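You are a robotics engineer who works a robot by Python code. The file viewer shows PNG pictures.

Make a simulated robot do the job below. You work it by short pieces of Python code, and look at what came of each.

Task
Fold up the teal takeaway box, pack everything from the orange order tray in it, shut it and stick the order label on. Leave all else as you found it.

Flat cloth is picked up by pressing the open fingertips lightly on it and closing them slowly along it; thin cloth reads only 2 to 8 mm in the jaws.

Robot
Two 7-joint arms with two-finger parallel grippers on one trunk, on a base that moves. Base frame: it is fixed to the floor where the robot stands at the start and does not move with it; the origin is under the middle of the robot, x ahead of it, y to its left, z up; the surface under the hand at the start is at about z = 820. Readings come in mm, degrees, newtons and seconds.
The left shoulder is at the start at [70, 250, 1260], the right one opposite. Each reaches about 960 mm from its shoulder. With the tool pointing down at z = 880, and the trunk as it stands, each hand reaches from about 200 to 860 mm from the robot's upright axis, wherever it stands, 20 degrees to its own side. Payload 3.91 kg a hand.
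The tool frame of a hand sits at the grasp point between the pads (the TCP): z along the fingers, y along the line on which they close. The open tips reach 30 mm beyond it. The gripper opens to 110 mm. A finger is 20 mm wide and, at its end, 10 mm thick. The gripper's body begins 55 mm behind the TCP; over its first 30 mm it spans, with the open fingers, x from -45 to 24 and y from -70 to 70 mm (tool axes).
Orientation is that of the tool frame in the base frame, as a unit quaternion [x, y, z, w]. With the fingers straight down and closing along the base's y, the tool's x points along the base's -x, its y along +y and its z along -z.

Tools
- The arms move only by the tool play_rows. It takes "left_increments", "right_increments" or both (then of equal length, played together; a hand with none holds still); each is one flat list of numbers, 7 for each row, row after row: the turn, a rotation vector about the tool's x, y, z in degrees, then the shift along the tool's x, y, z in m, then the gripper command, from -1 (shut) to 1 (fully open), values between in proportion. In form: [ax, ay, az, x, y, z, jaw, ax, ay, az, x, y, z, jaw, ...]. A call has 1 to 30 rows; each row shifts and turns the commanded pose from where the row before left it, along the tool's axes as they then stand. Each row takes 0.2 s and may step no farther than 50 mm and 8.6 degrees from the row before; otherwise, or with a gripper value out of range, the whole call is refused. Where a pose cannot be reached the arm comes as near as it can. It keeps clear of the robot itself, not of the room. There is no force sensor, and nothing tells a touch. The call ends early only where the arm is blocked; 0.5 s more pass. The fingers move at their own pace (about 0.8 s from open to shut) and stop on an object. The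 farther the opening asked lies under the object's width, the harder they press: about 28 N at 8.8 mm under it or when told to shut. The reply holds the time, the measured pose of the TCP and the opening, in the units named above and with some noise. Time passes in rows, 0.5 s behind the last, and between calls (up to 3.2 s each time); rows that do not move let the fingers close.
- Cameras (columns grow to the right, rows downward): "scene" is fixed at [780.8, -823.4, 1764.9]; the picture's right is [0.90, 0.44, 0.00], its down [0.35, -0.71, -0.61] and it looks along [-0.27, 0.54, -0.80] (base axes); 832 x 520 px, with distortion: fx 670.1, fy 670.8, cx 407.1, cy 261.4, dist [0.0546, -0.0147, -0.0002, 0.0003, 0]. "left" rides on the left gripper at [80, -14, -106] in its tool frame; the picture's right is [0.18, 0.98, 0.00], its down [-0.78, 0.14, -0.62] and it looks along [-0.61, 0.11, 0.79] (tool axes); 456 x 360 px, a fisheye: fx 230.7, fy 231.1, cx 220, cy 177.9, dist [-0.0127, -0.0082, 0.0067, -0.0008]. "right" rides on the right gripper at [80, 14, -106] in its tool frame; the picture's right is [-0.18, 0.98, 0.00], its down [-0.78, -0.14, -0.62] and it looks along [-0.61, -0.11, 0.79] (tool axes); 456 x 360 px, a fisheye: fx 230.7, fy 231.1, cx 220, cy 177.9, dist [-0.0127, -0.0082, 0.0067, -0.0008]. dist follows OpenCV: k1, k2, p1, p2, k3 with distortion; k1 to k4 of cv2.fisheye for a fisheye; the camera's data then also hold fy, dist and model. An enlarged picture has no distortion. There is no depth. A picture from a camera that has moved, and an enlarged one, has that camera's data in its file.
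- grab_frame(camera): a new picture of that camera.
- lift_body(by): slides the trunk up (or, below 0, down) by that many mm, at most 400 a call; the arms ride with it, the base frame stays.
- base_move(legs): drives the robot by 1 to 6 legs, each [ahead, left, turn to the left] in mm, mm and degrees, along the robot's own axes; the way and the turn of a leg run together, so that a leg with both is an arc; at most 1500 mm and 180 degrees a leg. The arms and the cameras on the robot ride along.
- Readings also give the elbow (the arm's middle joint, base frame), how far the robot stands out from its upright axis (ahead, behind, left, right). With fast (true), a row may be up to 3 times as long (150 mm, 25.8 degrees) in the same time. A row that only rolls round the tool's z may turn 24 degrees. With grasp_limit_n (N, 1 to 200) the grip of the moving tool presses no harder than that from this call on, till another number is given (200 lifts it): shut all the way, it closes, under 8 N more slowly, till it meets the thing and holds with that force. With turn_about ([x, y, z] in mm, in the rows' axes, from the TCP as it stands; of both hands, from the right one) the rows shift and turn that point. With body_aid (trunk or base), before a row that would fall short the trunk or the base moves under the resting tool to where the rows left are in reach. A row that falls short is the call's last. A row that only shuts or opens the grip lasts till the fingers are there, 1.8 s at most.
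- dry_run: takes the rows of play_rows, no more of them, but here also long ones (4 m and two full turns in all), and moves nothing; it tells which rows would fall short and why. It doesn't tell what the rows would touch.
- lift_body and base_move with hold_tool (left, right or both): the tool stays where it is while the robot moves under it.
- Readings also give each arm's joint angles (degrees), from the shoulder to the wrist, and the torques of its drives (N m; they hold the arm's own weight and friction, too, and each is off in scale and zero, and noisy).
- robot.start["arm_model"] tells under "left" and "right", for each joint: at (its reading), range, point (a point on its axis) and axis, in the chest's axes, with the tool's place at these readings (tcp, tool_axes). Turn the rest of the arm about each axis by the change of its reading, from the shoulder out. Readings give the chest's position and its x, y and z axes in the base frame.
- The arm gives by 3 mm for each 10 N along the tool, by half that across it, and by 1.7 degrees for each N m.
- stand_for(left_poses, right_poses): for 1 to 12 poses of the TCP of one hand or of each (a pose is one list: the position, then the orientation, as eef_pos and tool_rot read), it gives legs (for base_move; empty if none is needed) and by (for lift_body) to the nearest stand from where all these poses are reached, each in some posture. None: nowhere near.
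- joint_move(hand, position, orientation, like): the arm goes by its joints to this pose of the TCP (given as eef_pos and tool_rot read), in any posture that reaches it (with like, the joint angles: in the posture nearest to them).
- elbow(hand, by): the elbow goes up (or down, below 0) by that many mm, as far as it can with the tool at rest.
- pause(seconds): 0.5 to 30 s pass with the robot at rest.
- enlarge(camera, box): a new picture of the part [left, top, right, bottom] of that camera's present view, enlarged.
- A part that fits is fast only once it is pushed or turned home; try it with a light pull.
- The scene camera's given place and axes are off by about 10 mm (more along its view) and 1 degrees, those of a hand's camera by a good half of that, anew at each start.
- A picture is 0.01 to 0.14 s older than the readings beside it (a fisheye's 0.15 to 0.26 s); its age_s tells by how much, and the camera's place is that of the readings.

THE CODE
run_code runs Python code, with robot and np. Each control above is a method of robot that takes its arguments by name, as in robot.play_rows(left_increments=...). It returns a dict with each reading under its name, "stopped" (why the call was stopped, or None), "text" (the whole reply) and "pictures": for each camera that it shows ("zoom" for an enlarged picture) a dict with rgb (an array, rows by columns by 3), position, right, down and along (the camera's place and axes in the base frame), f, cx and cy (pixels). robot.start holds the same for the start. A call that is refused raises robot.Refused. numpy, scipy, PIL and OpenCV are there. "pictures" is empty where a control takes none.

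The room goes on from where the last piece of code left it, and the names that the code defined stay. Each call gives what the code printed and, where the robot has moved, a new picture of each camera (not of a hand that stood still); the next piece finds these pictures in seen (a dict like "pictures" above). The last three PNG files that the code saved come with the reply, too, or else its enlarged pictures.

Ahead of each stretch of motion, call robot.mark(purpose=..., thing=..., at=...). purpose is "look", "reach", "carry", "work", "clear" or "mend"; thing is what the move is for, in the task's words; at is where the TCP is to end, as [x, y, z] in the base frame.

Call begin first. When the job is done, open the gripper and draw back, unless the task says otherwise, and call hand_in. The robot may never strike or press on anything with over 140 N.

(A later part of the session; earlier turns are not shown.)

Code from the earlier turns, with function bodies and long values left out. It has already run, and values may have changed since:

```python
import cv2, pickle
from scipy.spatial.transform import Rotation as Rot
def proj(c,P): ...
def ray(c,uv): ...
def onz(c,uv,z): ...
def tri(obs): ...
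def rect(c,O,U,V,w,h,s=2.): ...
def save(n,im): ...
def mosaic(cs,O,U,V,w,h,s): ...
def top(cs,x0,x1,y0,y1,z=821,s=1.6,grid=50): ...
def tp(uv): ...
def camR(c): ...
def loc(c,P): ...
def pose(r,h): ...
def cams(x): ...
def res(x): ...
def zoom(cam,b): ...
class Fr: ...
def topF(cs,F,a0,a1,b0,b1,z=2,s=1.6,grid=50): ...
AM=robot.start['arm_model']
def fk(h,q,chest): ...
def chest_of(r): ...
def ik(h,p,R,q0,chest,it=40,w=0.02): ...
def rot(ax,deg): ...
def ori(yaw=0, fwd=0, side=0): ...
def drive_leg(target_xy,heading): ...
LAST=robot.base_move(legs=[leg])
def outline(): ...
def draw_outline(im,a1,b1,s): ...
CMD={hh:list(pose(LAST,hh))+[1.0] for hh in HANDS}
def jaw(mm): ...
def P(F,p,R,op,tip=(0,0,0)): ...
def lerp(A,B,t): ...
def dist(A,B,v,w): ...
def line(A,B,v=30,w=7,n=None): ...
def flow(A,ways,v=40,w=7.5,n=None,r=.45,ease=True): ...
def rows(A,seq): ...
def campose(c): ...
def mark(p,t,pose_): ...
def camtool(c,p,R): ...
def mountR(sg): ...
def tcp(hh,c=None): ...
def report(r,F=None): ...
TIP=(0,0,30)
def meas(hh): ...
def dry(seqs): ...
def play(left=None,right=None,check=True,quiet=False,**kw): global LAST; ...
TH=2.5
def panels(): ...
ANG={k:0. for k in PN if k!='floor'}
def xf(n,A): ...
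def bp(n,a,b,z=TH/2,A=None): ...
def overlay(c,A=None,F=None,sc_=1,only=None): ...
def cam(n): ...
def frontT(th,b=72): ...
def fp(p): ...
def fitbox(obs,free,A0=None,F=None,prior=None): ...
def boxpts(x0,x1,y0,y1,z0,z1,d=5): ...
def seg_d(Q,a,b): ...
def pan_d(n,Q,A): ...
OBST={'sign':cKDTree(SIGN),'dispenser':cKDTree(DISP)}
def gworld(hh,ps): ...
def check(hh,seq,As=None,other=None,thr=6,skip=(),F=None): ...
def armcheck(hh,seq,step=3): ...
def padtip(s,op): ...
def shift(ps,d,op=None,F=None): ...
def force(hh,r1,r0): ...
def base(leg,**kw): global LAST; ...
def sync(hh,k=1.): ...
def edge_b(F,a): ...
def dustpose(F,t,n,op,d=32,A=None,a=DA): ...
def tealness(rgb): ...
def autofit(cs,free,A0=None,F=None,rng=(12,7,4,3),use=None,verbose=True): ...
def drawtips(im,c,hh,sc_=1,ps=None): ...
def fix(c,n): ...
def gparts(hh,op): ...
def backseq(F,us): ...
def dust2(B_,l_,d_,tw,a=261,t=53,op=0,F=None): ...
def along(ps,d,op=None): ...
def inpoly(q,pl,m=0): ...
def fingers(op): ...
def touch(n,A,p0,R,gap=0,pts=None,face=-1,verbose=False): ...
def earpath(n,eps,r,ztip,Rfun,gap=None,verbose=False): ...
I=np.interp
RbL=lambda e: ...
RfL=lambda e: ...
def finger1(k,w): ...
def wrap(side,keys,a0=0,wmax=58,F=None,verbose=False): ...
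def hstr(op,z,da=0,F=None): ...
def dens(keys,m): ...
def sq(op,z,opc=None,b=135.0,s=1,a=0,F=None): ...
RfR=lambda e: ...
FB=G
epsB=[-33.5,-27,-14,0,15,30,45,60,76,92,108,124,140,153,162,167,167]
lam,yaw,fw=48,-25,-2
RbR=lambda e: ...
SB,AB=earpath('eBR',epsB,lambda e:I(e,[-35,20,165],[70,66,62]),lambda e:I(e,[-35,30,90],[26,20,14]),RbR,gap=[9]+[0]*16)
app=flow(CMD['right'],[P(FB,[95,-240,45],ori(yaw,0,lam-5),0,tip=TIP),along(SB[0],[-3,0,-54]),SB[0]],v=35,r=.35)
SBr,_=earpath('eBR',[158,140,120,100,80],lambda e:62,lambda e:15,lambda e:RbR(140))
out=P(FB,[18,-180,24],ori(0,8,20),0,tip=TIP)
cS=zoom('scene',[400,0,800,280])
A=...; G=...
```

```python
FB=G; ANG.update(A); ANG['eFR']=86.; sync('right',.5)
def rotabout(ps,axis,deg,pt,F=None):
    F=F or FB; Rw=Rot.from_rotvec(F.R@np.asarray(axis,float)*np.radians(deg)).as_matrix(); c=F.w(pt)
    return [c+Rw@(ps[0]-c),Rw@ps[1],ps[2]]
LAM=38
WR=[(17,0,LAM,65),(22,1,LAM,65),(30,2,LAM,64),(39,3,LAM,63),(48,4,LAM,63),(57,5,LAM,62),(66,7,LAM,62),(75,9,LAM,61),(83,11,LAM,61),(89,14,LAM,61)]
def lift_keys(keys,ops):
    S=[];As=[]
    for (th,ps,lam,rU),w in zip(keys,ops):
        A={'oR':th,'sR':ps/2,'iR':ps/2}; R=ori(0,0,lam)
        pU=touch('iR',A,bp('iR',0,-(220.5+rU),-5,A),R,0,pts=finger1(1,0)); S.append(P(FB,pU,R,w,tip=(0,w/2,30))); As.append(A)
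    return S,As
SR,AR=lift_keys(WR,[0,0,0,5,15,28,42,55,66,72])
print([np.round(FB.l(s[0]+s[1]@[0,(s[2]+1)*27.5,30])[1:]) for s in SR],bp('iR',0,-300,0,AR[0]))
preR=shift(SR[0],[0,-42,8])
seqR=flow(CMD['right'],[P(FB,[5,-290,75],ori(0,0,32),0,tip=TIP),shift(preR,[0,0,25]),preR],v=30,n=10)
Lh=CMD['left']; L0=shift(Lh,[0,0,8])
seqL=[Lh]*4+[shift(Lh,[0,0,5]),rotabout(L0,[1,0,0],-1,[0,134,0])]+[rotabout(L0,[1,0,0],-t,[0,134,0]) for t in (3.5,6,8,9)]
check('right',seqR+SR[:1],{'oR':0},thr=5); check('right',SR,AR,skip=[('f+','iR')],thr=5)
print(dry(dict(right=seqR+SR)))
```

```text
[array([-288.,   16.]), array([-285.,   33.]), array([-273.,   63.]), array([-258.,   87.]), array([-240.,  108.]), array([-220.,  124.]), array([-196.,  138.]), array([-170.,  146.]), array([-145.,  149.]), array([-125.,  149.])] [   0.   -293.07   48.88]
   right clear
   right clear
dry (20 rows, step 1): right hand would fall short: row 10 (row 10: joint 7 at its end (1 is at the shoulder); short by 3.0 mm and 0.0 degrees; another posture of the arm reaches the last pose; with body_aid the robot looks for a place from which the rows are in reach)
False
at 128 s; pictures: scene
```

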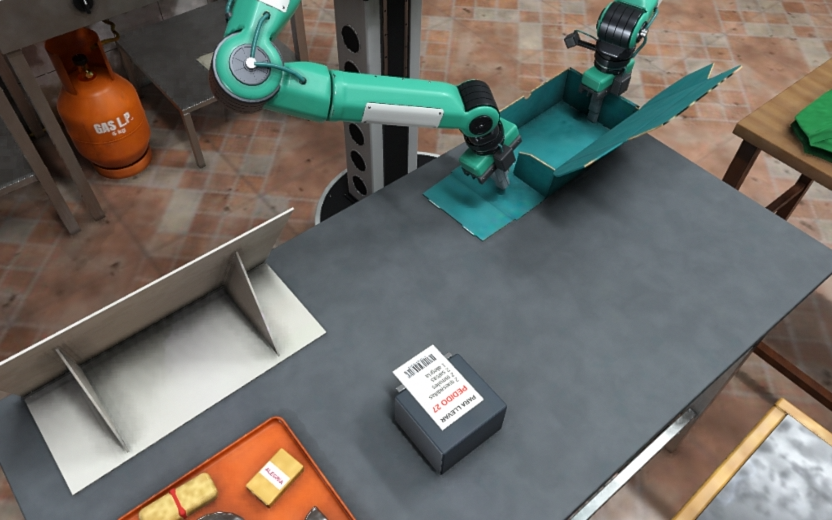

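```python
LAM=36
WR=[(17,0,LAM,66),(22,1,LAM,66),(30,2,LAM,65),(39,3,LAM,64),(48,4,LAM,63),(57,5,LAM,62),(66,7,LAM,62),(75,9,LAM,61),(83,11,LAM,61),(89,14,LAM,61)]
def lift_keys(keys,ops,yaws):
    S=[];As=[]
    for (th,ps,lam,rU),w,y in zip(keys,ops,yaws):
        A={'oR':th,'sR':ps/2,'iR':ps/2}; R=ori(y,0,lam)
        pU=touch('iR',A,bp('iR',0,-(220.5+rU),-5,A),R,0,pts=finger1(1,0)); S.append(P(FB,pU,R,w,tip=(0,w/2,30))); As.append(A)
    return S,As
OPS=[0,0,0,5,15,28,42,55,66,72]; YW=[-8,-8,-6,-3,0,0,0,0,0,0]
SR,AR=lift_keys(WR,OPS,YW)
preR=shift(SR[0],[0,-36,6])
seqR=flow(CMD['right'],[P(FB,[5,-290,75],ori(-8,0,30),0,tip=TIP),shift(preR,[0,-2,25]),preR],v=30,n=10)
print([np.round(FB.l(s[0]+s[1]@TIP)[1:]) for s in seqR]); check('right',seqR+SR[:1],{'oR':0},thr=5); assert dry(dict(right=seqR+SR))
seqL=[Lh]*4+[shift(Lh,[0,0,5]),rotabout(L0,[1,0,0],-.5,[0,134,0])]+[rotabout(L0,[1,0,0],-t,[0,134,0]) for t in (2.5,5,7.5,9)]
mark('reach','teal takeaway box right side wall',preR); play(left=seqL,right=seqR)
cR_=cam('right'); cS=zoom('scene',[400,0,800,280])
class Fr3(Fr):
    def __init__(s,F,deg):
        Rw=Rot.from_rotvec(F.R[:,0]*np.radians(deg)).as_matrix(); c=F.w([0,134,0]); s.R=Rw@F.R; s.o=c+Rw@(F.o-c); s.ang=F.ang
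save('a.png',overlay(cS,{'oR':-1},Fr3(FB,-8))); save('b.png',overlay(cR_,{'oR':-1},Fr3(FB,-8),sc_=2))
```

```text
[array([-188.,   27.]), array([-204.,   34.]), array([-224.,   44.]), array([-245.,   54.]), array([-266.,   64.]), array([-288.,   69.]), array([-308.,   60.]), array([-325.,   45.]), array([-326.,   28.]), array([-326.,   20.])]
   right clear
left at [ -1.46 135.19  34.44] err [ 2.27 -2.8   5.71] [-0.46 -0.19  0.01] | read [ -1.07 136.16  33.4 ] open 9.3 
    q [ 50.  41. -93. 108.  54. -65.  72.] elbow [-123.  496.  341.] tq [9.93, 6.28, 1.19, -0.35, -0.16, -0.74, -0.48]
right at [   0.6  -343.28   44.09] err [0.6  0.05 0.07] [0.02 0.13 0.14] | read [  -0.61 -341.47   43.6 ] open 0.0 
    q [  30.   68.  -69.   98.  -76.   45. -164.] elbow [-267. -615.  397.] tq [11.42, 16.03, 7.31, 4.51, 0.59, -0.31, -0.09]
at 131 s; pictures: scene, right, left, a.png, b.png
```

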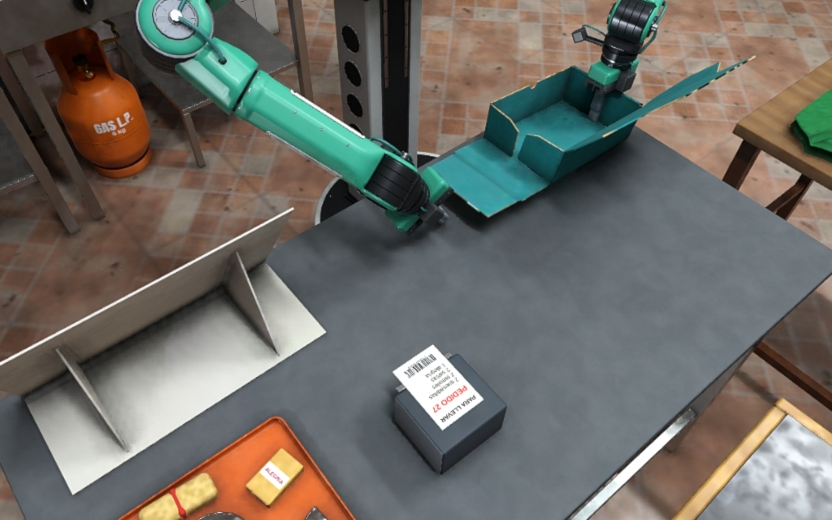

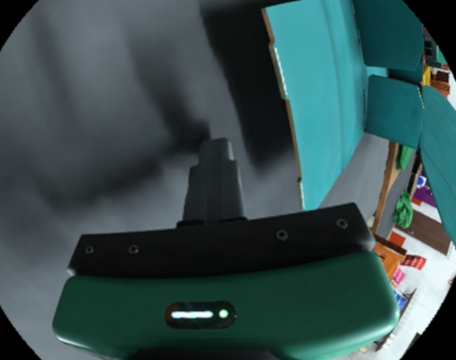

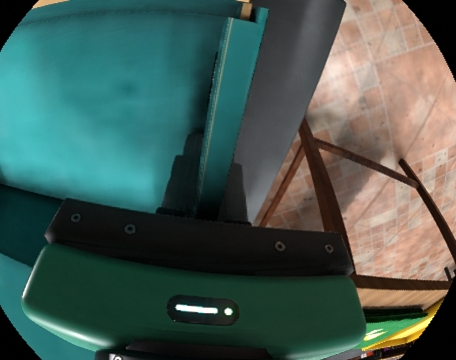

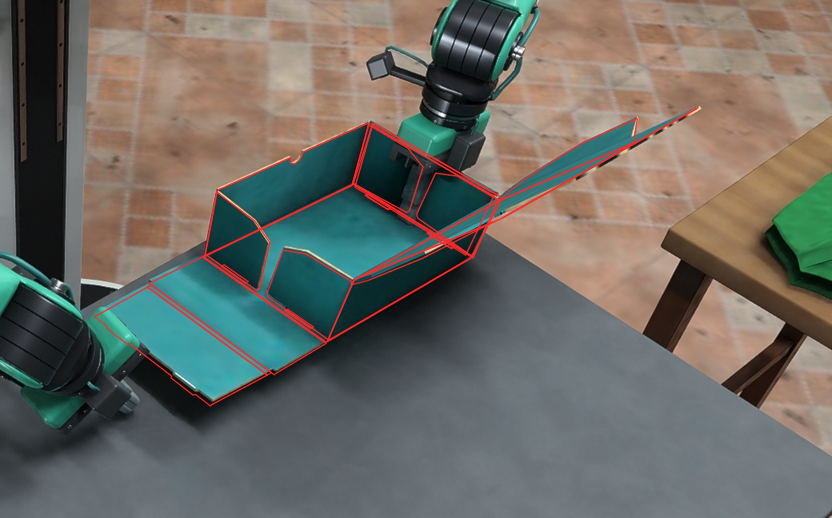

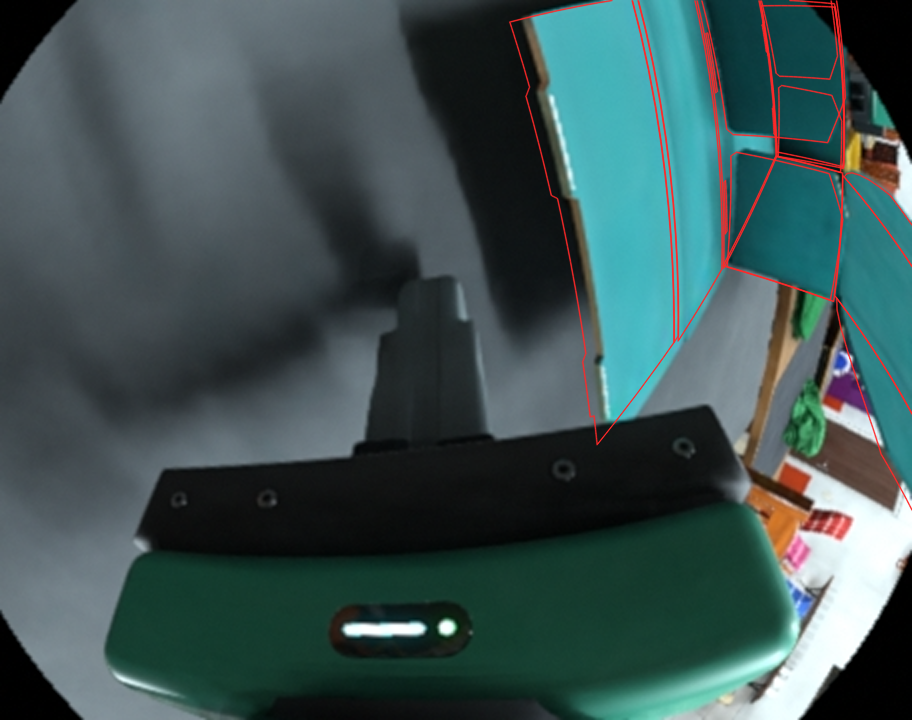

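```python
SR,AR=lift_keys(WR,OPS,YW)
seqR=[shift(SR[0],[0,-18,2]),shift(SR[0],[0,-3,0]),SR[0],SR[0],SR[0]]
Lp=rotabout(shift(Lh,[0,0,2]),[1,0,0],1.5,[0,134,0])
seqL=[CMD['left']]*2+[rotabout(L0,[1,0,0],-t,[0,134,0]) for t in (6,2.5)]+[Lp]
mark('work','teal takeaway box right side wall',SR[-1]); play(left=seqL,right=seqR+SR[1:])
cS=zoom('scene',[420,30,700,230]); save('a.png',overlay(cS,AR[-1])); cZ=zoom('right',[110,0,380,240]); save('b.png',overlay(cZ,AR[-1],sc_=2,only=['oR','sR','iR','F']))
```

```text
left at [ -1.64 129.83  34.32] err [ 2.08 -3.01 11.34] [ 1.1  -0.22 -0.13] | read [ -0.22 132.41  32.7 ] open 9.4 
    q [ 53.  36. -96. 106.  52. -74.  77.] elbow [-99. 468. 338.] tq [5.06, 4.57, -2.16, -2.47, -0.38, -0.2, -0.55]
right at [  -0.21 -173.95  155.5 ] err [-0.21 -1.61  2.98] [ 0.19 -0.13 -0.  ] | read [  -1.36 -174.17  155.  ] open 71.7 
    q [  42.   59.  -72.  119. -100.   51. -131.] elbow [-207. -586.  380.] tq [12.95, 8.42, 7.63, 6.42, 0.61, -0.78, -0.12]
at 134 s; pictures: scene, right, left, a.png, b.png
```

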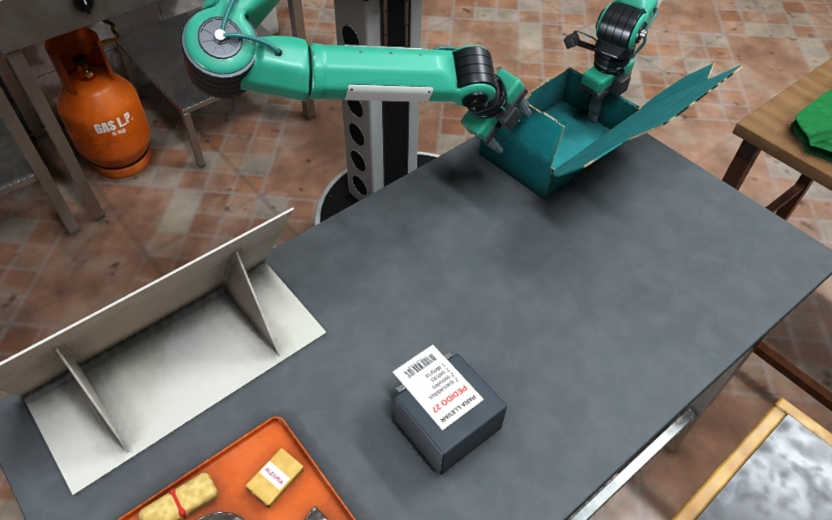

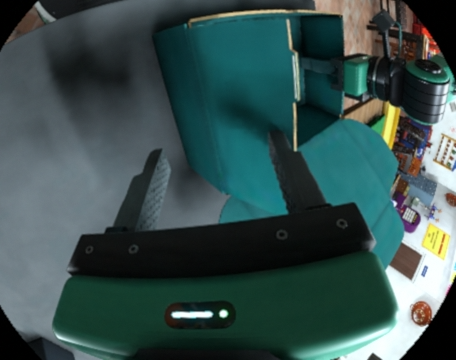

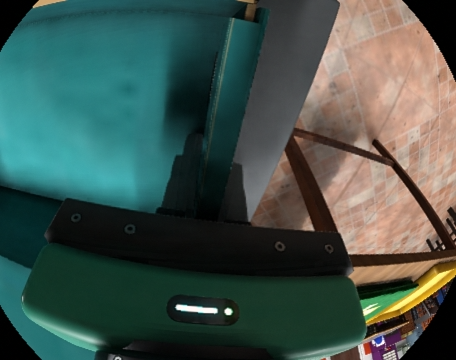

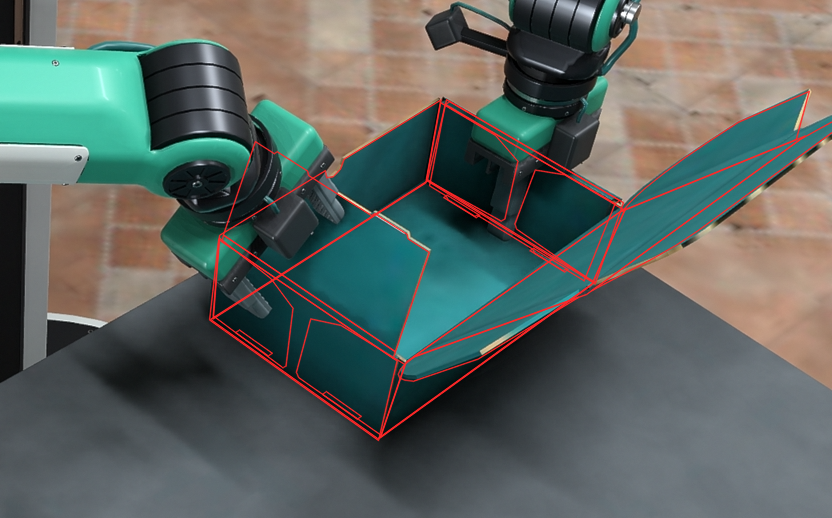

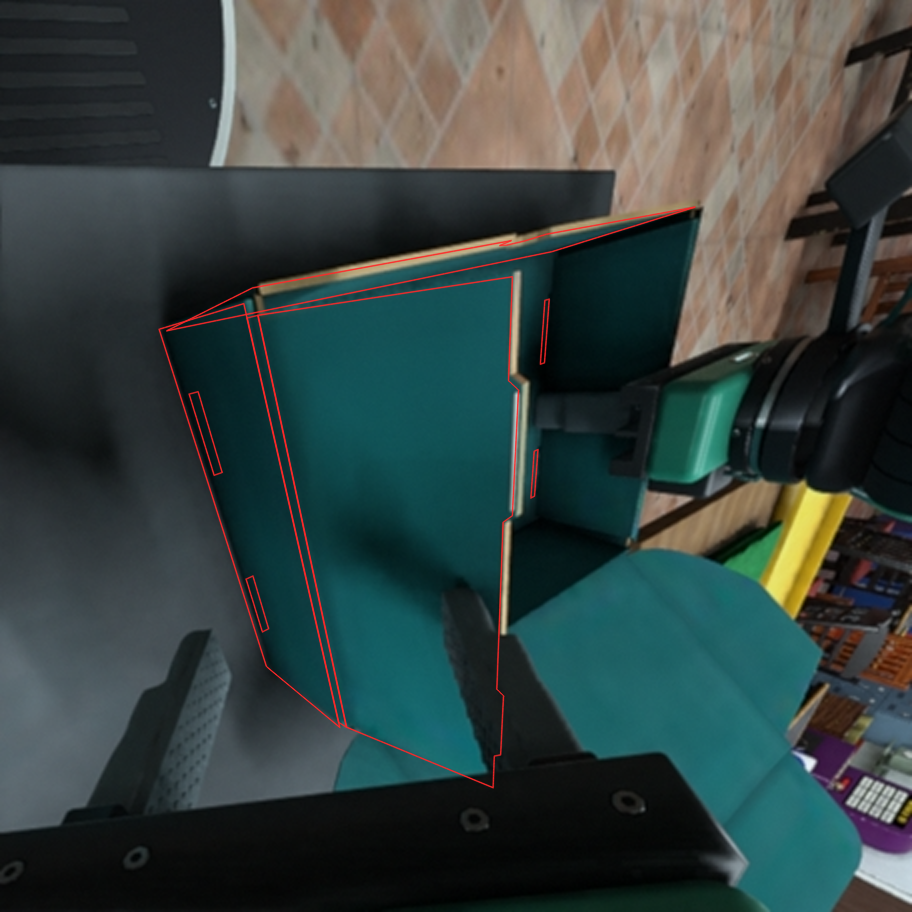

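```python
sync('right',.6)
S1_,A1_=lift_keys([(90,23,36,61),(90,34,36,61),(90,46,36,61),(90,58,36,61)],[75,78,79,79],[0]*4)
S2_,A2_=wrap('R',[(90,70,34,60),(90,80,28,59),(90,90,21,57),(90,101,14,56),(90,113,7,56),(90,126,2,58),(90,138,0,62),(90,148,0,67),(90,157,0,72)],wmax=84,verbose=True)
S=S1_+S2_; As=A1_+A2_
check('right',S,As,skip=[('f+','iR'),('f-','oR'),'eFR','eBR','sR'],thr=5); print(max(dist(a,b,50,8.6) for a,b in zip([CMD['right']]+S,S)))
mark('work','teal takeaway box right inner wall',S[-1]); play(right=S)
cS=zoom('scene',[420,30,700,230]); save('a.png',overlay(cS,As[-1])); cZ=zoom('right',[110,0,340,220]); save('b.png',overlay(cZ,As[-1],sc_=2,only=['oR','sR','iR','F']))
```

```text
(90, 70, 34, 60) U [-73.6 109.4] w 73.0 rL 67.3 gapL -0.1
(90, 80, 28, 59) U [-71.3  98.8] w 71.25 rL 64.1 gapL -0.1
(90, 90, 21, 57) U [-71.8  88.2] w 66.75 rL 63.1 gapL -0.2
(90, 101, 14, 56) U [-73.2  77.1] w 63.0 rL 60.6 gapL 0.0
(90, 113, 7, 56) U [-76.   65.3] w 58.75 rL 56.9 gapL 0.0
(90, 126, 2, 58) U [-80.   52.4] w 54.25 rL 49.3 gapL -0.0
(90, 138, 0, 62) U [-85.   39.7] w 49.25 rL 38.4 gapL -0.0
(90, 148, 0, 67) U [-90.7  28.2] w 43.5 rL 27.0 gapL -0.1
(90, 157, 0, 72) U [-97.8  18.2] w 36.25 rL 16.9 gapL -0.2
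   right clear
0.8139534883720932
left at [ -1.62 130.06  34.32] err [ 2.11 -2.79 11.35] [ 1.1  -0.23 -0.13] | read [ -0.2  132.63  32.7 ] open 9.4 
    q [ 53.  36. -96. 106.  52. -74.  77.] elbow [-99. 468. 338.] tq [5.69, 5.53, -2.32, -2.64, -0.56, -0.5, -0.38]
right at [   0.43 -115.53   49.01] err [0.43 0.44 0.86] [-0.15 -0.04 -0.07] | read [  -1.05 -115.49   50.3 ] open 37.6 
    q [  47.   35.  -86.  108. -130.   81. -105.] elbow [-106. -464.  312.] tq [14.29, 1.88, 5.91, 6.51, 0.39, -0.59, -0.06]
at 137 s; pictures: scene, right, a.png, b.png
```

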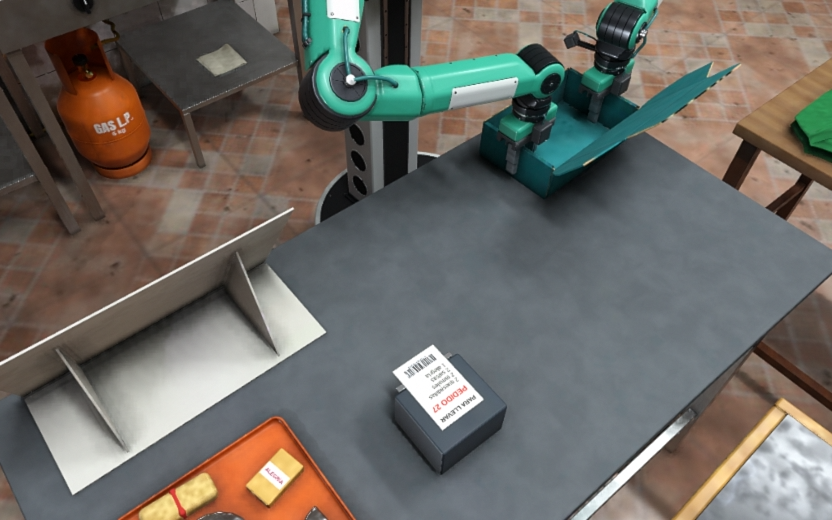

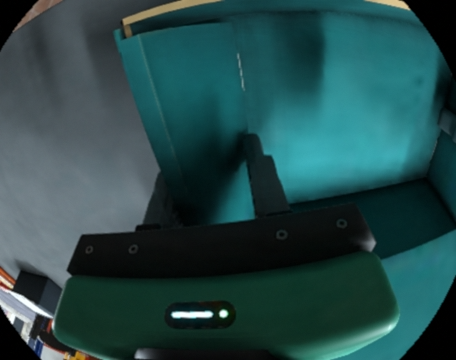

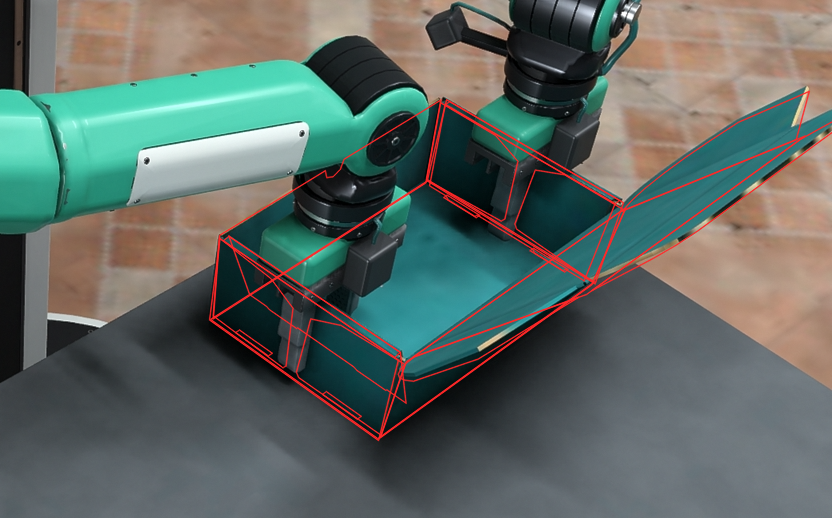

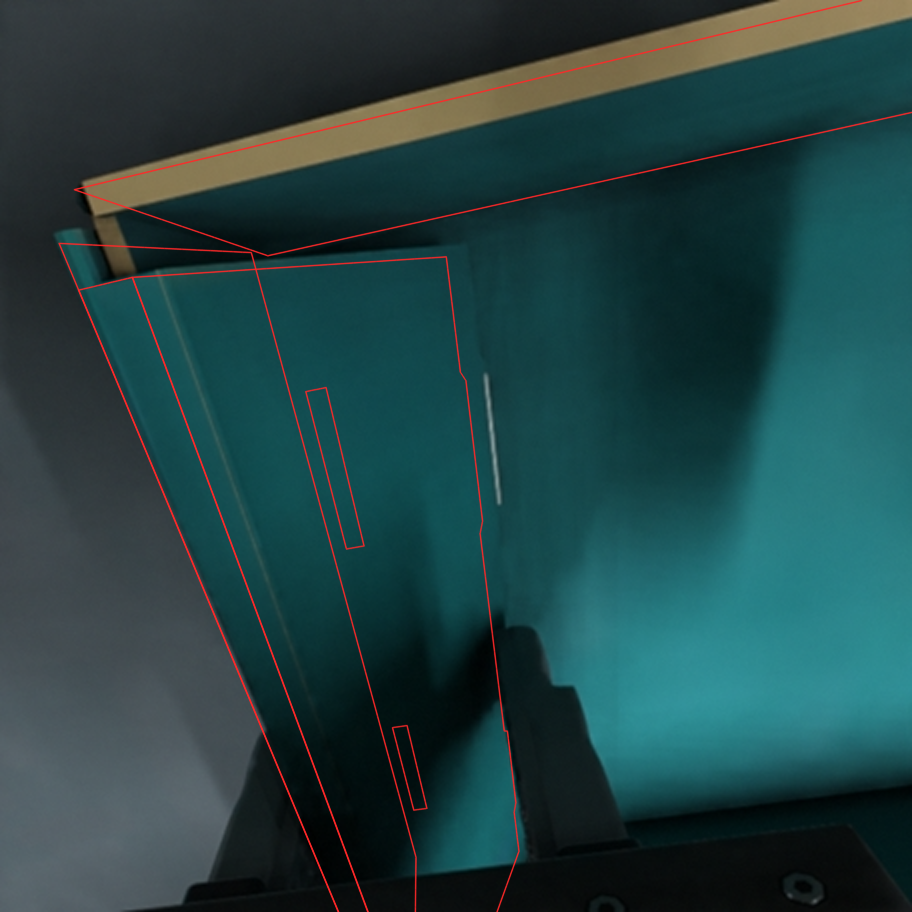

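```python
S=[sq(34,12,s=-1,b=134.3),sq(30,10.5,s=-1,b=134.3),sq(23,11,20,s=-1,b=134.3),sq(16,11.5,8,s=-1,b=134.3),sq(10,11.5,0,s=-1,b=134.3),sq(8.5,11.5,0,s=-1,b=134.3),sq(8.5,11.5,0,s=-1,b=134.3)]
mark('work','teal takeaway box right inner wall',S[-1]); r=play(right=S)
cZ=zoom('right',[150,0,300,190]); save('b.png',cv2.resize(np.clip(cZ['rgb']*1.8,0,255).astype(np.uint8),None,fx=2,fy=2))
if r['right_opening']<10.5:
    c0=CMD['right']; S=[shift(c0,[0,0,-d],op=5) for d in (2,8,14,19,22,22,22)]
    mark('work','teal takeaway box right inner wall',S[-1]); r=play(right=S)
    cZ=zoom('right',[150,0,300,190]); save('c.png',cv2.resize(np.clip(cZ['rgb']*1.8,0,255).astype(np.uint8),None,fx=2,fy=2))
z=zoom('scene',[530,145,580,200]); save('d.png',np.clip(z['rgb']*1.5,0,255).astype(np.uint8))
```

```text
left at [ -1.62 130.05  34.32] err [ 2.11 -2.8  11.35] [ 1.1  -0.23 -0.12] | read [ -0.11 132.67  32.7 ] open 9.4 
    q [ 53.  36. -96. 106.  52. -74.  77.] elbow [-99. 468. 337.] tq [4.98, 4.65, -2.24, -1.41, -0.54, -0.29, -0.41]
right at [   0.76 -128.24   44.5 ] err [0.76 1.81 3.  ] [-0.54 -0.16 -0.24] | read [  -0.42 -128.16   45.2 ] open 9.5 
    q [  47.   36.  -86.  108. -130.   79. -106.] elbow [-112. -473.  312.] tq [12.59, 2.06, 4.29, 4.25, 0.47, -0.88, -0.12]
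left at [ -1.51 130.11  34.34] err [ 2.22 -2.74 11.36] [ 1.09 -0.24 -0.12] | read [ -0.11 132.67  32.7 ] open 9.4 
    q [ 53.  36. -96. 106.  52. -74.  77.] elbow [-97. 472. 339.] tq [4.62, 4.76, -2.98, -1.4, -0.04, -0.54, -0.35]
right at [   1.27 -128.87   32.99] err [ 1.27  1.18 13.49] [ 0.22 -0.17 -0.17] | read [   0.9  -128.49   33.3 ] open 9.2 
    q [  46.   36.  -87.  106. -131.   79. -106.] elbow [-116. -468.  309.] tq [4.52, 0.77, -1.28, -0.38, 0.28, -2.45, -0.06]
at 141 s; pictures: scene, right, b.png, c.png, d.png
```

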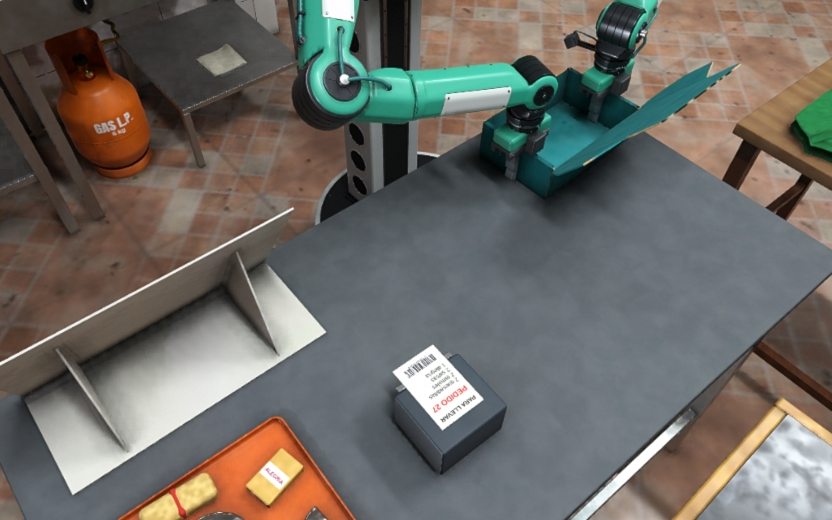

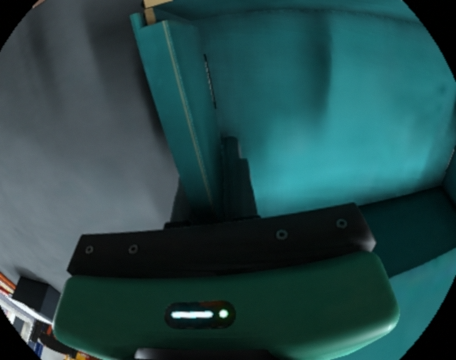

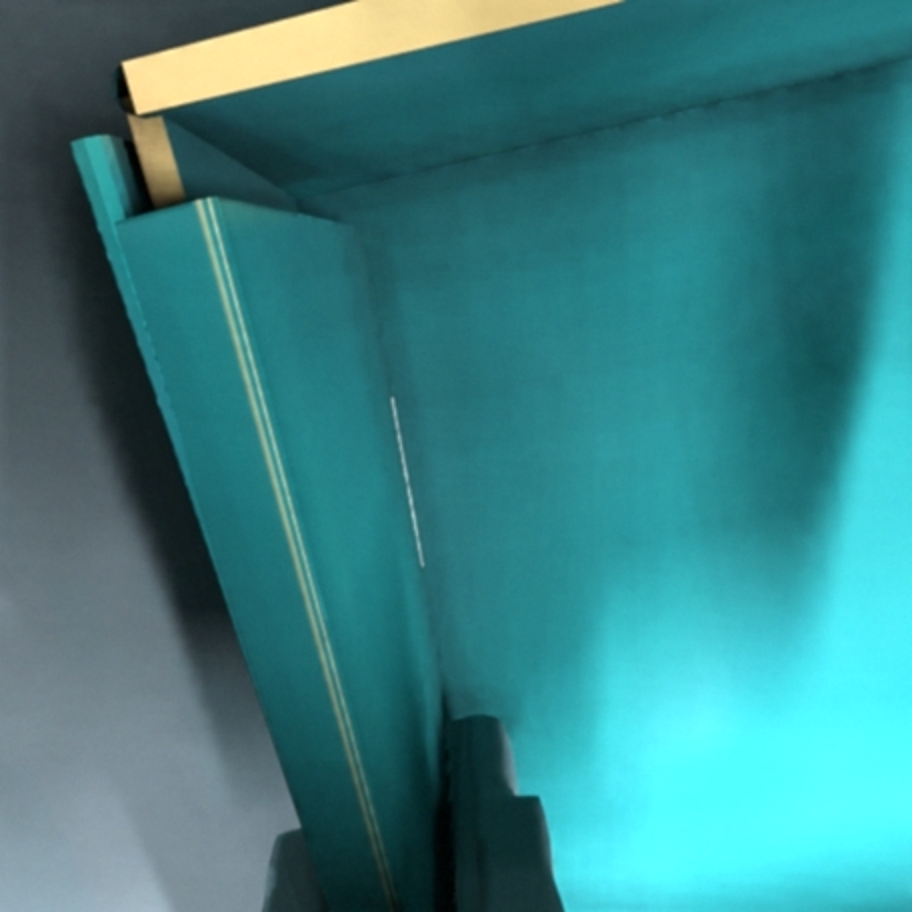

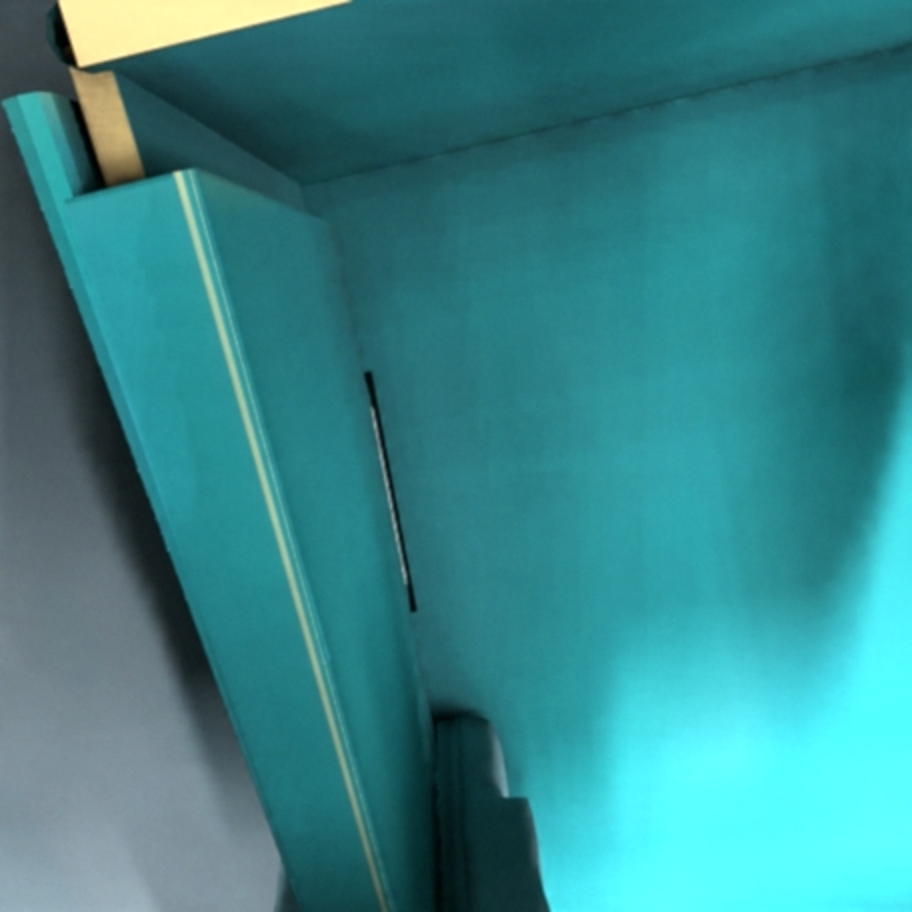

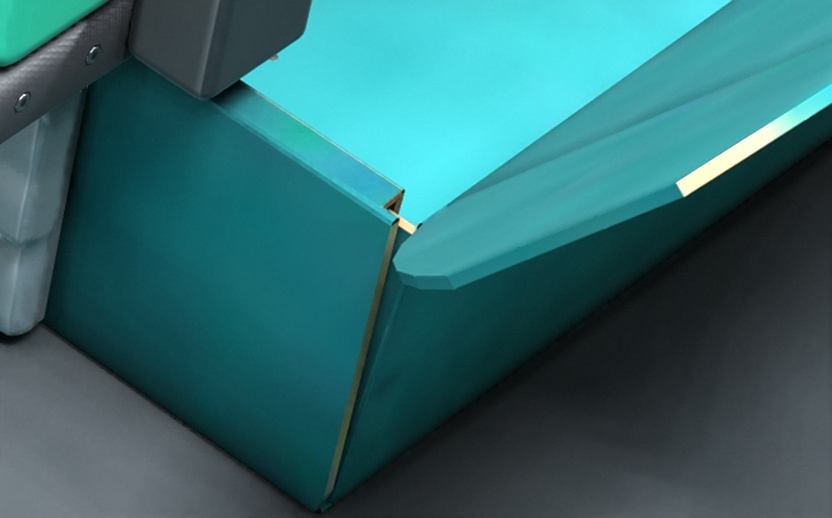

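```python
ANG.update(oR=90.,sR=90.,iR=90.,eFR=90.,eBR=90.)
cS=zoom('scene',[440,20,780,240]); A,G=autofit([cS],['x','y','t','F','B','lid'],rng=(8,5,3)); FB=G; ANG.update(A); save('a.png',overlay(cS))
print([ (n,FB.l(tri([(cS,uv)]*1+[])[0])) for n,uv in []])
def flappose(phi,r,n,op,b=-75,A=None,F=None):
    A={**ANG,**(A or {}),'flap':phi}; R,t=xf('flap',A)
    Rl=np.array([[0,0,-1.],[1,0,0],[0,-1,0]])   # columns: x=+b (camera left), y=-n, z=-u
    return P(F or FB,R@np.array([337+r,b,TH/2+n])+t,R@Rl,op,tip=TIP)
print(np.linalg.det(np.array([[0,0,-1.],[1,0,0],[0,-1,0]])),FB.R.T@flappose(45,0,0,0)[1])
PH0=42
e_=bp('flap',411,0); R_,t_=xf('flap',{**ANG,'flap':PH0}); print('edge in pinch frame',(e_-t_)@R_-[337,0,1.25])
```

```text
{'x': -1.6, 'y': -0.1, 't': 0.5, 'F': 88.5, 'B': 84.6, 'lid': -33.6} n 248 med 0.65
[]
1.0 [[-0.    0.99  0.1 ]
 [ 1.    0.   -0.  ]
 [ 0.    0.1  -0.99]]
edge in pinch frame [ 59.87   0.   -43.5 ]
at 141 s; pictures: a.png
```

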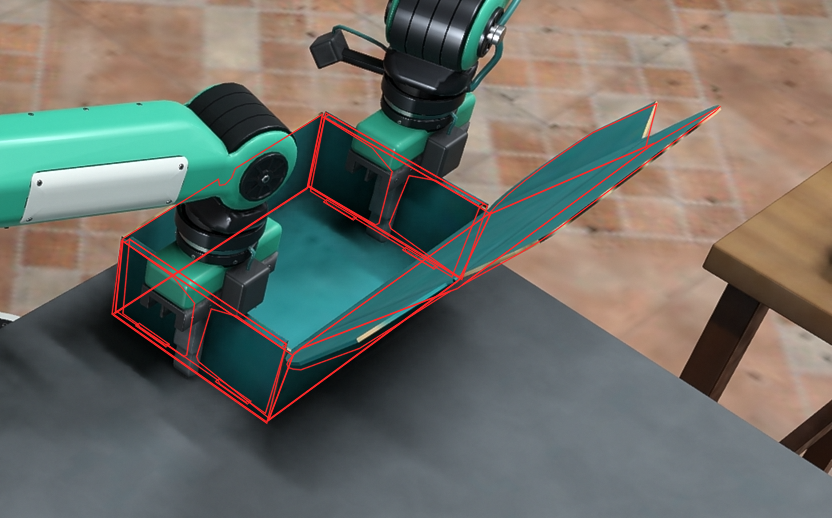

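```python
cs=cam('scene'); save('s.png',cs['rgb'])
cl=cam('left'); cr=cam('right')
save('lr.png',np.hstack([cl['rgb'],cr['rgb']]))
```

```text
at 141 s; pictures: s.png, lr.png
```

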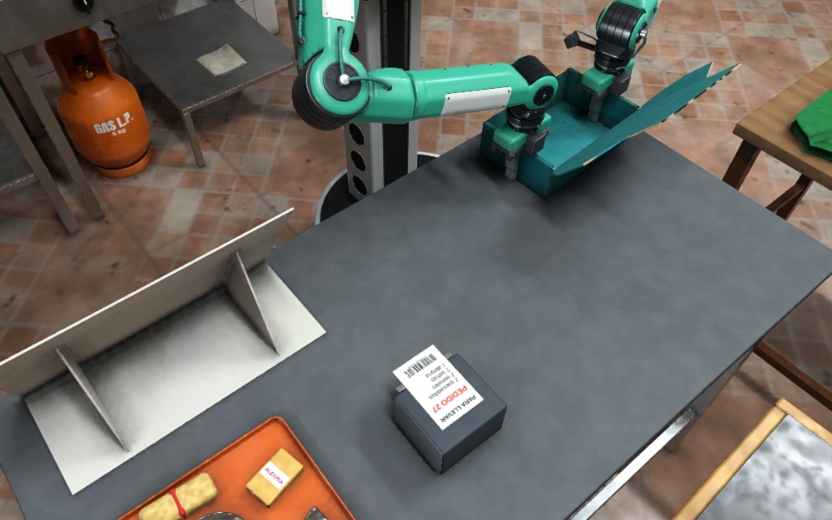

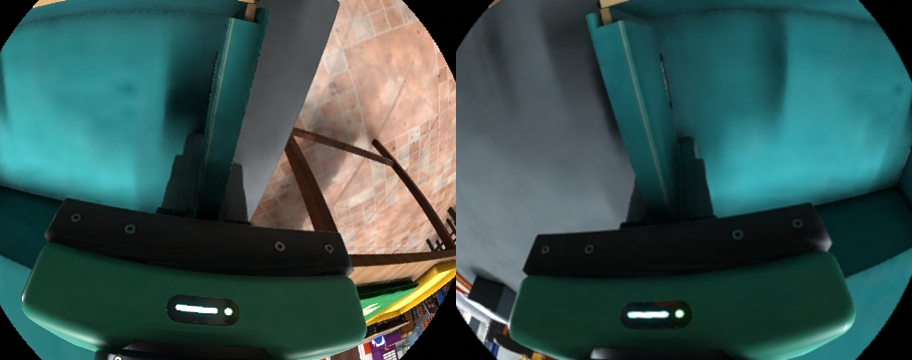

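```python
print(TIP, OBST.keys())
report(LAST)
print(LAST['text'])
print(AM['left']['range'],AM['right']['range'])
```

```text
(0, 0, 30) dict_keys(['sign', 'dispenser'])
left at [  1.15 130.21  34.34] err [ 2.2  -2.75 11.36] [ 1.09 -0.24 -0.12] | read [  2.56 132.76  32.7 ] open 9.4 
    q [ 53.  36. -96. 106.  52. -74.  77.] elbow [-91. 473. 339.] tq [4.62, 4.76, -2.98, -1.4, -0.04, -0.54, -0.35]
right at [   1.87 -128.78   32.99] err [ 1.28  1.17 13.49] [ 0.22 -0.17 -0.17] | read [   1.5  -128.41   33.3 ] open 9.2 
    q [  46.   36.  -87.  106. -131.   79. -106.] elbow [-118. -467.  309.] tq [4.52, 0.77, -1.28, -0.38, 0.28, -2.45, -0.06]
time_s: 140.6
left_eef_pos: [647.9, 397.2, 852.7]
left_tool_rot: [0.186, 0.982, 0.004, 0.003]
left_opening: 9.4
left_joint angles: [53.0, 36.2, -95.7, 106.1, 52.0, -74.0, 76.9]
left_joint torques: [4.62, 4.76, -2.98, -1.4, -0.04, -0.54, -0.35]
left_elbow: [683.8, 748.0, 1159.3]
right_eef_pos: [552.2, 154.2, 853.3]
right_tool_rot: [0.186, 0.982, -0.001, 0.001]
right_opening: 9.2
right_joint angles: [46.3, 35.6, -87.1, 105.7, -130.9, 78.7, -106.3]
right_joint torques: [4.52, 0.77, -1.28, -0.38, 0.28, -2.45, -0.06]
right_elbow: [317.5, -118.3, 1129.1]
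right joints allow a turn about the tool's z of: [310.0, -90.0]
trunk travel left (down, up): [-796.0, 144.0]
robot x, y, heading: [200.1, 430.6, -21.4]
stands out: [478.0, 290.0, 541.0, 536.0]
chest position: [196.1, 429.9, 1361.4]
chest axes: [[0.9314, -0.364, 0.0014], [0.364, 0.9314, 0.0006], [-0.0015, 0.0, 1.0]]
[[-66.0, 170.0], [-23.0, 147.0], [-147.0, 147.0], [2.0, 144.0], [-164.0, 164.0], [-115.0, 115.0], [-172.0, 172.0]] [[-66.0, 170.0], [-23.0, 147.0], [-147.0, 147.0], [2.0, 144.0], [-164.0, 164.0], [-115.0, 115.0], [-172.0, 172.0]]
at 141 s; pictures: none, as the robot has not moved
```

```python
def dp(s,th,r,n,op,u=262,cam_up=False,tw=0,A=None,F=None):
    nm='dL' if s>0 else 'dR'; A={**ANG,**(A or {}),nm:th}; R,t=xf(nm,A)
    z=np.array([0,-s,0.]); x=np.array([1. if cam_up else -1.,0,0]); y=np.cross(z,x)
    return P(F or FB,R@np.array([u,s*(122.5+r),TH/2+n])+t,R@rot('z',-s*tw)@np.c_[x,y,z],op,tip=TIP)
for hh,s in (('left',1),('right',-1)):
  for cu in (False,True):
    for tw in (0,20,-20):
        up=shift(CMD[hh],[0,0,120],30)
        pre=dp(s,5,95,0,50,cam_up=cu,tw=tw)
        seq=flow(CMD[hh],[up,pre])
        n0=len(seq)
        seq+=[dp(s,th,40,0,0,cam_up=cu,tw=tw) for th in range(0,105,8)]
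        n1=len(seq)
        seq+=line(seq[-1],dp(s,0,-45,0,10,cam_up=cu,tw=tw))
        q=np.array(LAST[hh+'_joint angles']); ch=chest_of(LAST); Q=[];E=[]
        for ps in seq:
            q,ep,er,pts=ik(hh,ps[0],ps[1],q,ch,w=0.004); Q.append(q); E.append(ep+er*5)
        print(hh,'cam_up',cu,'tw',tw,'n',n0,'maxerr',round(max(E),1),np.round(Q[n0]).astype(int),np.round(Q[n1-1]).astype(int),np.round(Q[-1]).astype(int))
```

```text
left cam_up False tw 0 n 18 maxerr 0.0 [ 30  37 -46  68 144 -72 -67] [ 22  20 -54 117 -20 -97  57] [  74   32 -130   72   38   63   70]
left cam_up False tw 20 n 17 maxerr 0.0 [ 43  39 -59  67 136 -77 -61] [  57   29  -82  113   29 -102   85] [ 44  33 -61  70 133 -70 -57]
left cam_up False tw -20 n 19 maxerr 0.0 [ 17  29 -28  69 147 -71 -71] [  35   29  -80  115  147   95 -100] [ 15  17 -21  72 132 -68 -66]
left cam_up True tw 0 n 24 maxerr 665.3 [ 32  39 -50  68 148 -71 111] [ 17  15 -48 117 155  94  50] [  81  -16  146   72  118  114 -120]
left cam_up True tw 20 n 23 maxerr 131.7 [ 44  39 -61  67 137 -77 118] [  5 -22  -9 113 -44 -89 171] [  27   -4   11   70   68 -113  131]
left cam_up True tw -20 n 26 maxerr 0.0 [ 20  33 -37  69 156 -68 104] [ 29  28 -74 115 144  92  76] [ 16  21 -27  72 139 -65 111]
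right cam_up False tw 0 n 18 maxerr 301.8 [  21    5   13   68  -90  104 -171] [  81   23 -120  117 -158   95  -64] [  74   32 -129   71 -143  -63 -109]
right cam_up False tw 20 n 17 maxerr 292.3 [  27   15   -4   67  -90  106 -171] [  50   27  -73  113 -157  104 -101] [  27   11  -12   70  -90   97 -171]
right cam_up False tw -20 n 19 maxerr 375.0 [  18   -6   30   68  -90  104 -171] [ -19  -22  -10  124 -163   42 -171] [  54   36 -103   71 -145  -63 -113]
right cam_up True tw 0 n 24 maxerr 0.0 [ 35  40 -57  68 -26  70 -72] [  86   20 -125  117   26  -93  -59] [ 37  35 -60  71 -28  61 -71]
right cam_up True tw 20 n 23 maxerr 0.0 [ 45  40 -63  67 -41  76 -62] [  64   29  -89  113 -146   98   91] [ 48  35 -69  70 -40  67 -60]
right cam_up True tw -20 n 26 maxerr 0.0 [ 26  38 -51  68 -11  66 -84] [  13   20  -54  115  -45  -79 -118] [ 26  31 -52  71 -14  58 -85]
at 141 s; pictures: none, as the robot has not moved
```

```python
def trial(hh,s,cu,tw,da,dz,show=False):
    ch=chest_of(LAST); ch=(ch[0]+FB.R@np.array([da,0,dz]),ch[1])
    q=np.array(LAST[hh+'_joint angles'])
    q,_,_,_=ik(hh,CMD[hh][0],CMD[hh][1],q,ch,w=0.004)
    up=shift(CMD[hh],[0,0,120],30); pre=dp(s,5,95,0,50,cam_up=cu,tw=tw)
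    seq=flow(CMD[hh],[up,pre]); n0=len(seq)
    seq+=[dp(s,th,40,0,0,cam_up=cu,tw=tw) for th in range(0,105,6)]; n1=len(seq)
    seq+=line(seq[-1],dp(s,0,-45,0,10,cam_up=cu,tw=tw))
    Q=[];E=[]
    for ps in seq:
        q,ep,er,pts=ik(hh,ps[0],ps[1],q,ch,w=0.004); Q.append(q); E.append(ep+er*5)
    Q=np.array(Q); dq=np.abs(np.diff(Q,axis=0)).max(1)
    print(hh,cu,tw,'da',da,'dz',dz,'err',round(max(E),1),'min|q6|',np.abs(Q[n0:n1,5]).min().round(),'maxdq',dq[:n0].max().round(),dq[n0:n1-1].max().round(),dq[n1-1:].max().round(),np.round(Q[n0]).astype(int),np.round(Q[n1-1]).astype(int),np.round(Q[-1]).astype(int))
    if show: print(np.round(Q).astype(int))
for da in (0,-100):
  for dz in (100,0,-100,-200):
    for tw in (0,25):
        trial('left',1,False,tw,da,dz); trial('right',-1,True,tw,da,dz)
print(AM['left']['point'],AM['left']['tcp'])
```

```text
left False 0 da 0 dz 100 err 87.0 min|q6| 12.0 maxdq 26.0 46.0 36.0 [ 31  27 -45  47 141 -81 -79] [  21   24  -62  107  159   84 -111] [ 30  23 -48  51 139 -73 -77]
right True 0 da 0 dz 100 err 0.0 min|q6| 6.0 maxdq 7.0 20.0 14.0 [ 34  29 -55  46 -30  80 -82] [  61   26 -110  107    4  -90  -73] [ 33  24 -55  51 -33  71 -80]
left False 25 da 0 dz 100 err 0.0 min|q6| 34.0 maxdq 17.0 17.0 19.0 [ 43  30 -62  49 131 -83 -72] [ 47  28 -80 103  24 -91  81] [ 43  24 -62  52 128 -76 -67]
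right True 25 da 0 dz 100 err 0.0 min|q6| 31.0 maxdq 7.0 19.0 23.0 [ 44  30 -63  48 -49  83 -72] [  53   29  -86  103 -152   89   85] [ 46  25 -70  51 -45  74 -69]
left False 0 da 0 dz 0 err 0.0 min|q6| 8.0 maxdq 20.0 42.0 45.0 [ 30  37 -46  68 144 -72 -67] [ 22  21 -54 118 -18 -95  57] [  74   32 -130   72   38   63   70]
right True 0 da 0 dz 0 err 0.0 min|q6| 3.0 maxdq 7.0 24.0 14.0 [ 36  40 -57  68 -26  69 -73] [  84   23 -123  118   23  -92  -61] [ 38  35 -63  71 -26  60 -72]
left False 25 da 0 dz 0 err 0.0 min|q6| 42.0 maxdq 15.0 14.0 16.0 [ 46  39 -61  67 133 -79 -59] [ 61  30 -83 112  37 -98  85] [ 46  32 -62  69 129 -73 -54]
right True 25 da 0 dz 0 err 0.0 min|q6| 38.0 maxdq 7.0 16.0 18.0 [ 48  39 -64  66 -45  78 -60] [  67   31  -91  112 -139   94   90] [ 50  34 -70  69 -44  70 -57]
left False 0 da 0 dz -100 err 0.0 min|q6| 17.0 maxdq 17.0 33.0 38.0 [ 33  44 -45  82 146 -66 -57] [  48   28  -69  125    3 -110   72] [ 34  37 -47  85 140 -58 -53]
right True 0 da 0 dz -100 err 0.1 min|q6| 9.0 maxdq 8.0 41.0 11.0 [ 41  48 -59  82 -23  63 -64] [ 108   17 -131  125   40  -85  -52] [ 51  44 -76  85 -13  51 -71]
left False 25 da 0 dz -100 err 0.0 min|q6| 50.0 maxdq 13.0 12.0 13.0 [ 50  44 -58  78 134 -79 -48] [  75   31  -84  117   51 -102   89] [ 51  37 -60  80 130 -72 -43]
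right True 25 da 0 dz -100 err 0.0 min|q6| 44.0 maxdq 7.0 13.0 15.0 [ 55  45 -67  77 -40  76 -51] [  84   31  -95  117 -123   95   94] [ 57  39 -69  80 -43  68 -47]
left False 0 da 0 dz -200 err 1.0 min|q6| 26.0 maxdq 14.0 21.0 34.0 [ 38  48 -42  92 146 -62 -46] [  74   30  -79  129   28 -114   86] [ 43  43 -50  95 143 -52 -44]
right True 0 da 0 dz -200 err 0.0 min|q6| 12.0 maxdq 8.0 43.0 22.0 [ 50  54 -62  91 -19  58 -56] [  91   31  -96  129 -141  105   99] [ 102   39 -139   94 -135  -56   77]
left False 25 da 0 dz -200 err 0.0 min|q6| 59.0 maxdq 11.0 10.0 11.0 [ 56  46 -54  84 135 -80 -37] [  89   31  -84  117   66 -104   90] [ 57  39 -57  87 131 -73 -32]
right True 25 da 0 dz -200 err 0.0 min|q6| 50.0 maxdq 8.0 11.0 13.0 [ 65  49 -70  84 -35  75 -43] [ 102   31  -98  118 -108   93   94] [ 65  42 -69  86 -40  68 -37]
left False 0 da -100 dz 100 err 2018.8 min|q6| 68.0 maxdq 28.0 117.0 33.0 [ 50  11 -41   4 132 -98 -87] [ 169  -22  -51    3  104  -82 -171] [ 169  -22  -33    3  108 -112 -171]
right True 0 da -100 dz 100 err 143.7 min|q6| 14.0 maxdq 16.0 57.0 62.0 [ 44  16 -39  20 -49  93 -81] [  80   15 -130   92 -158   73  120] [  52    5 -128    3 -142  -92   90]
left False 25 da -100 dz 100 err 37.0 min|q6| 44.0 maxdq 22.0 19.0 22.0 [ 53  16 -54  20 122 -95 -77] [ 53  23 -77  86  29 -83  72] [ 53  10 -53  20 119 -90 -75]
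right True 25 da -100 dz 100 err 2008.5 min|q6| 81.0 maxdq 10.0 92.0 32.0 [ 57  10 -51   5 -64 100 -84] [ 169  -22  -49    3  -78   87 -171] [ 169  -22  -39    3  -78  114 -171]
left False 0 da -100 dz 0 err 0.0 min|q6| 21.0 maxdq 15.0 26.0 36.0 [ 44  23 -42  38 136 -86 -69] [ 35  20 -56 103  -9 -88  60] [ 43  18 -43  43 134 -78 -67]
right True 0 da -100 dz 0 err 0.0 min|q6| 7.0 maxdq 8.0 35.0 13.0 [ 47  25 -55  38 -31  84 -73] [  98   12 -138  103   34  -71  -55] [ 50  23 -68  43 -21  73 -75]
left False 25 da -100 dz 0 err 0.0 min|q6| 49.0 maxdq 13.0 14.0 14.0 [ 57  21 -57  30 126 -95 -68] [ 65  26 -82  95  40 -90  76] [ 55  16 -55  35 123 -88 -63]
right True 25 da -100 dz 0 err 0.0 min|q6| 41.0 maxdq 9.0 14.0 16.0 [ 59  21 -64  29 -47  94 -69] [  76   26  -97   95 -131   82   83] [ 58  17 -67  34 -46  85 -65]
left False 0 da -100 dz -100 err 0.0 min|q6| 28.0 maxdq 13.0 20.0 26.0 [ 44  31 -41  58 138 -78 -56] [ 54  26 -67 110   8 -98  68] [ 44  26 -44  61 136 -70 -54]
right True 0 da -100 dz -100 err 0.8 min|q6| 10.0 maxdq 7.0 42.0 11.0 [ 51  35 -59  57 -26  74 -63] [ 113   12 -139  110   45  -68  -56] [ 64  33 -88  61  -2  62 -75]
left False 25 da -100 dz -100 err 0.0 min|q6| 57.0 maxdq 11.0 11.0 12.0 [ 59  29 -55  49 128 -92 -54] [ 77  27 -84  99  51 -94  77] [ 58  23 -55  52 125 -85 -49]
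right True 25 da -100 dz -100 err 0.0 min|q6| 46.0 maxdq 7.0 12.0 13.0 [ 63  31 -67  48 -41  89 -57] [  91   27 -101   99 -118   83   84] [ 63  25 -68  51 -43  81 -53]
left False 0 da -100 dz -200 err 0.0 min|q6| 36.0 maxdq 11.0 15.0 19.0 [ 47  35 -39  69 138 -74 -44] [  72   28  -74  113   25 -103   74] [ 49  30 -43  72 136 -66 -43]
right True 0 da -100 dz -200 err 0.0 min|q6| 10.0 maxdq 7.0 43.0 34.0 [ 58  42 -62  68 -22  68 -55] [  97   29 -102  113 -139   90   94] [  98   29 -139   72 -134  -67   86]
left False 25 da -100 dz -200 err 0.0 min|q6| 65.0 maxdq 10.0 9.0 10.0 [ 64  32 -52  57 130 -92 -43] [ 89  28 -84 100  63 -98  77] [ 63  26 -53  60 127 -85 -38]
right True 25 da -100 dz -200 err 0.0 min|q6| 51.0 maxdq 7.0 11.0 11.0 [ 72  35 -71  57 -36  87 -49] [ 105   26 -105  100 -105   83   82] [ 70  29 -68  60 -40  80 -44]
[[65.6, 176.2, 0.3], [65.6, 251.8, 0.2], [179.1, 282.6, -24.1], [449.8, 336.1, -75.3], [476.8, 224.4, -40.4], [492.1, -13.7, 39.4], [492.4, -13.8, -15.6]] [493.2, -14.0, -150.6]
at 141 s; pictures: none, as the robot has not moved
```

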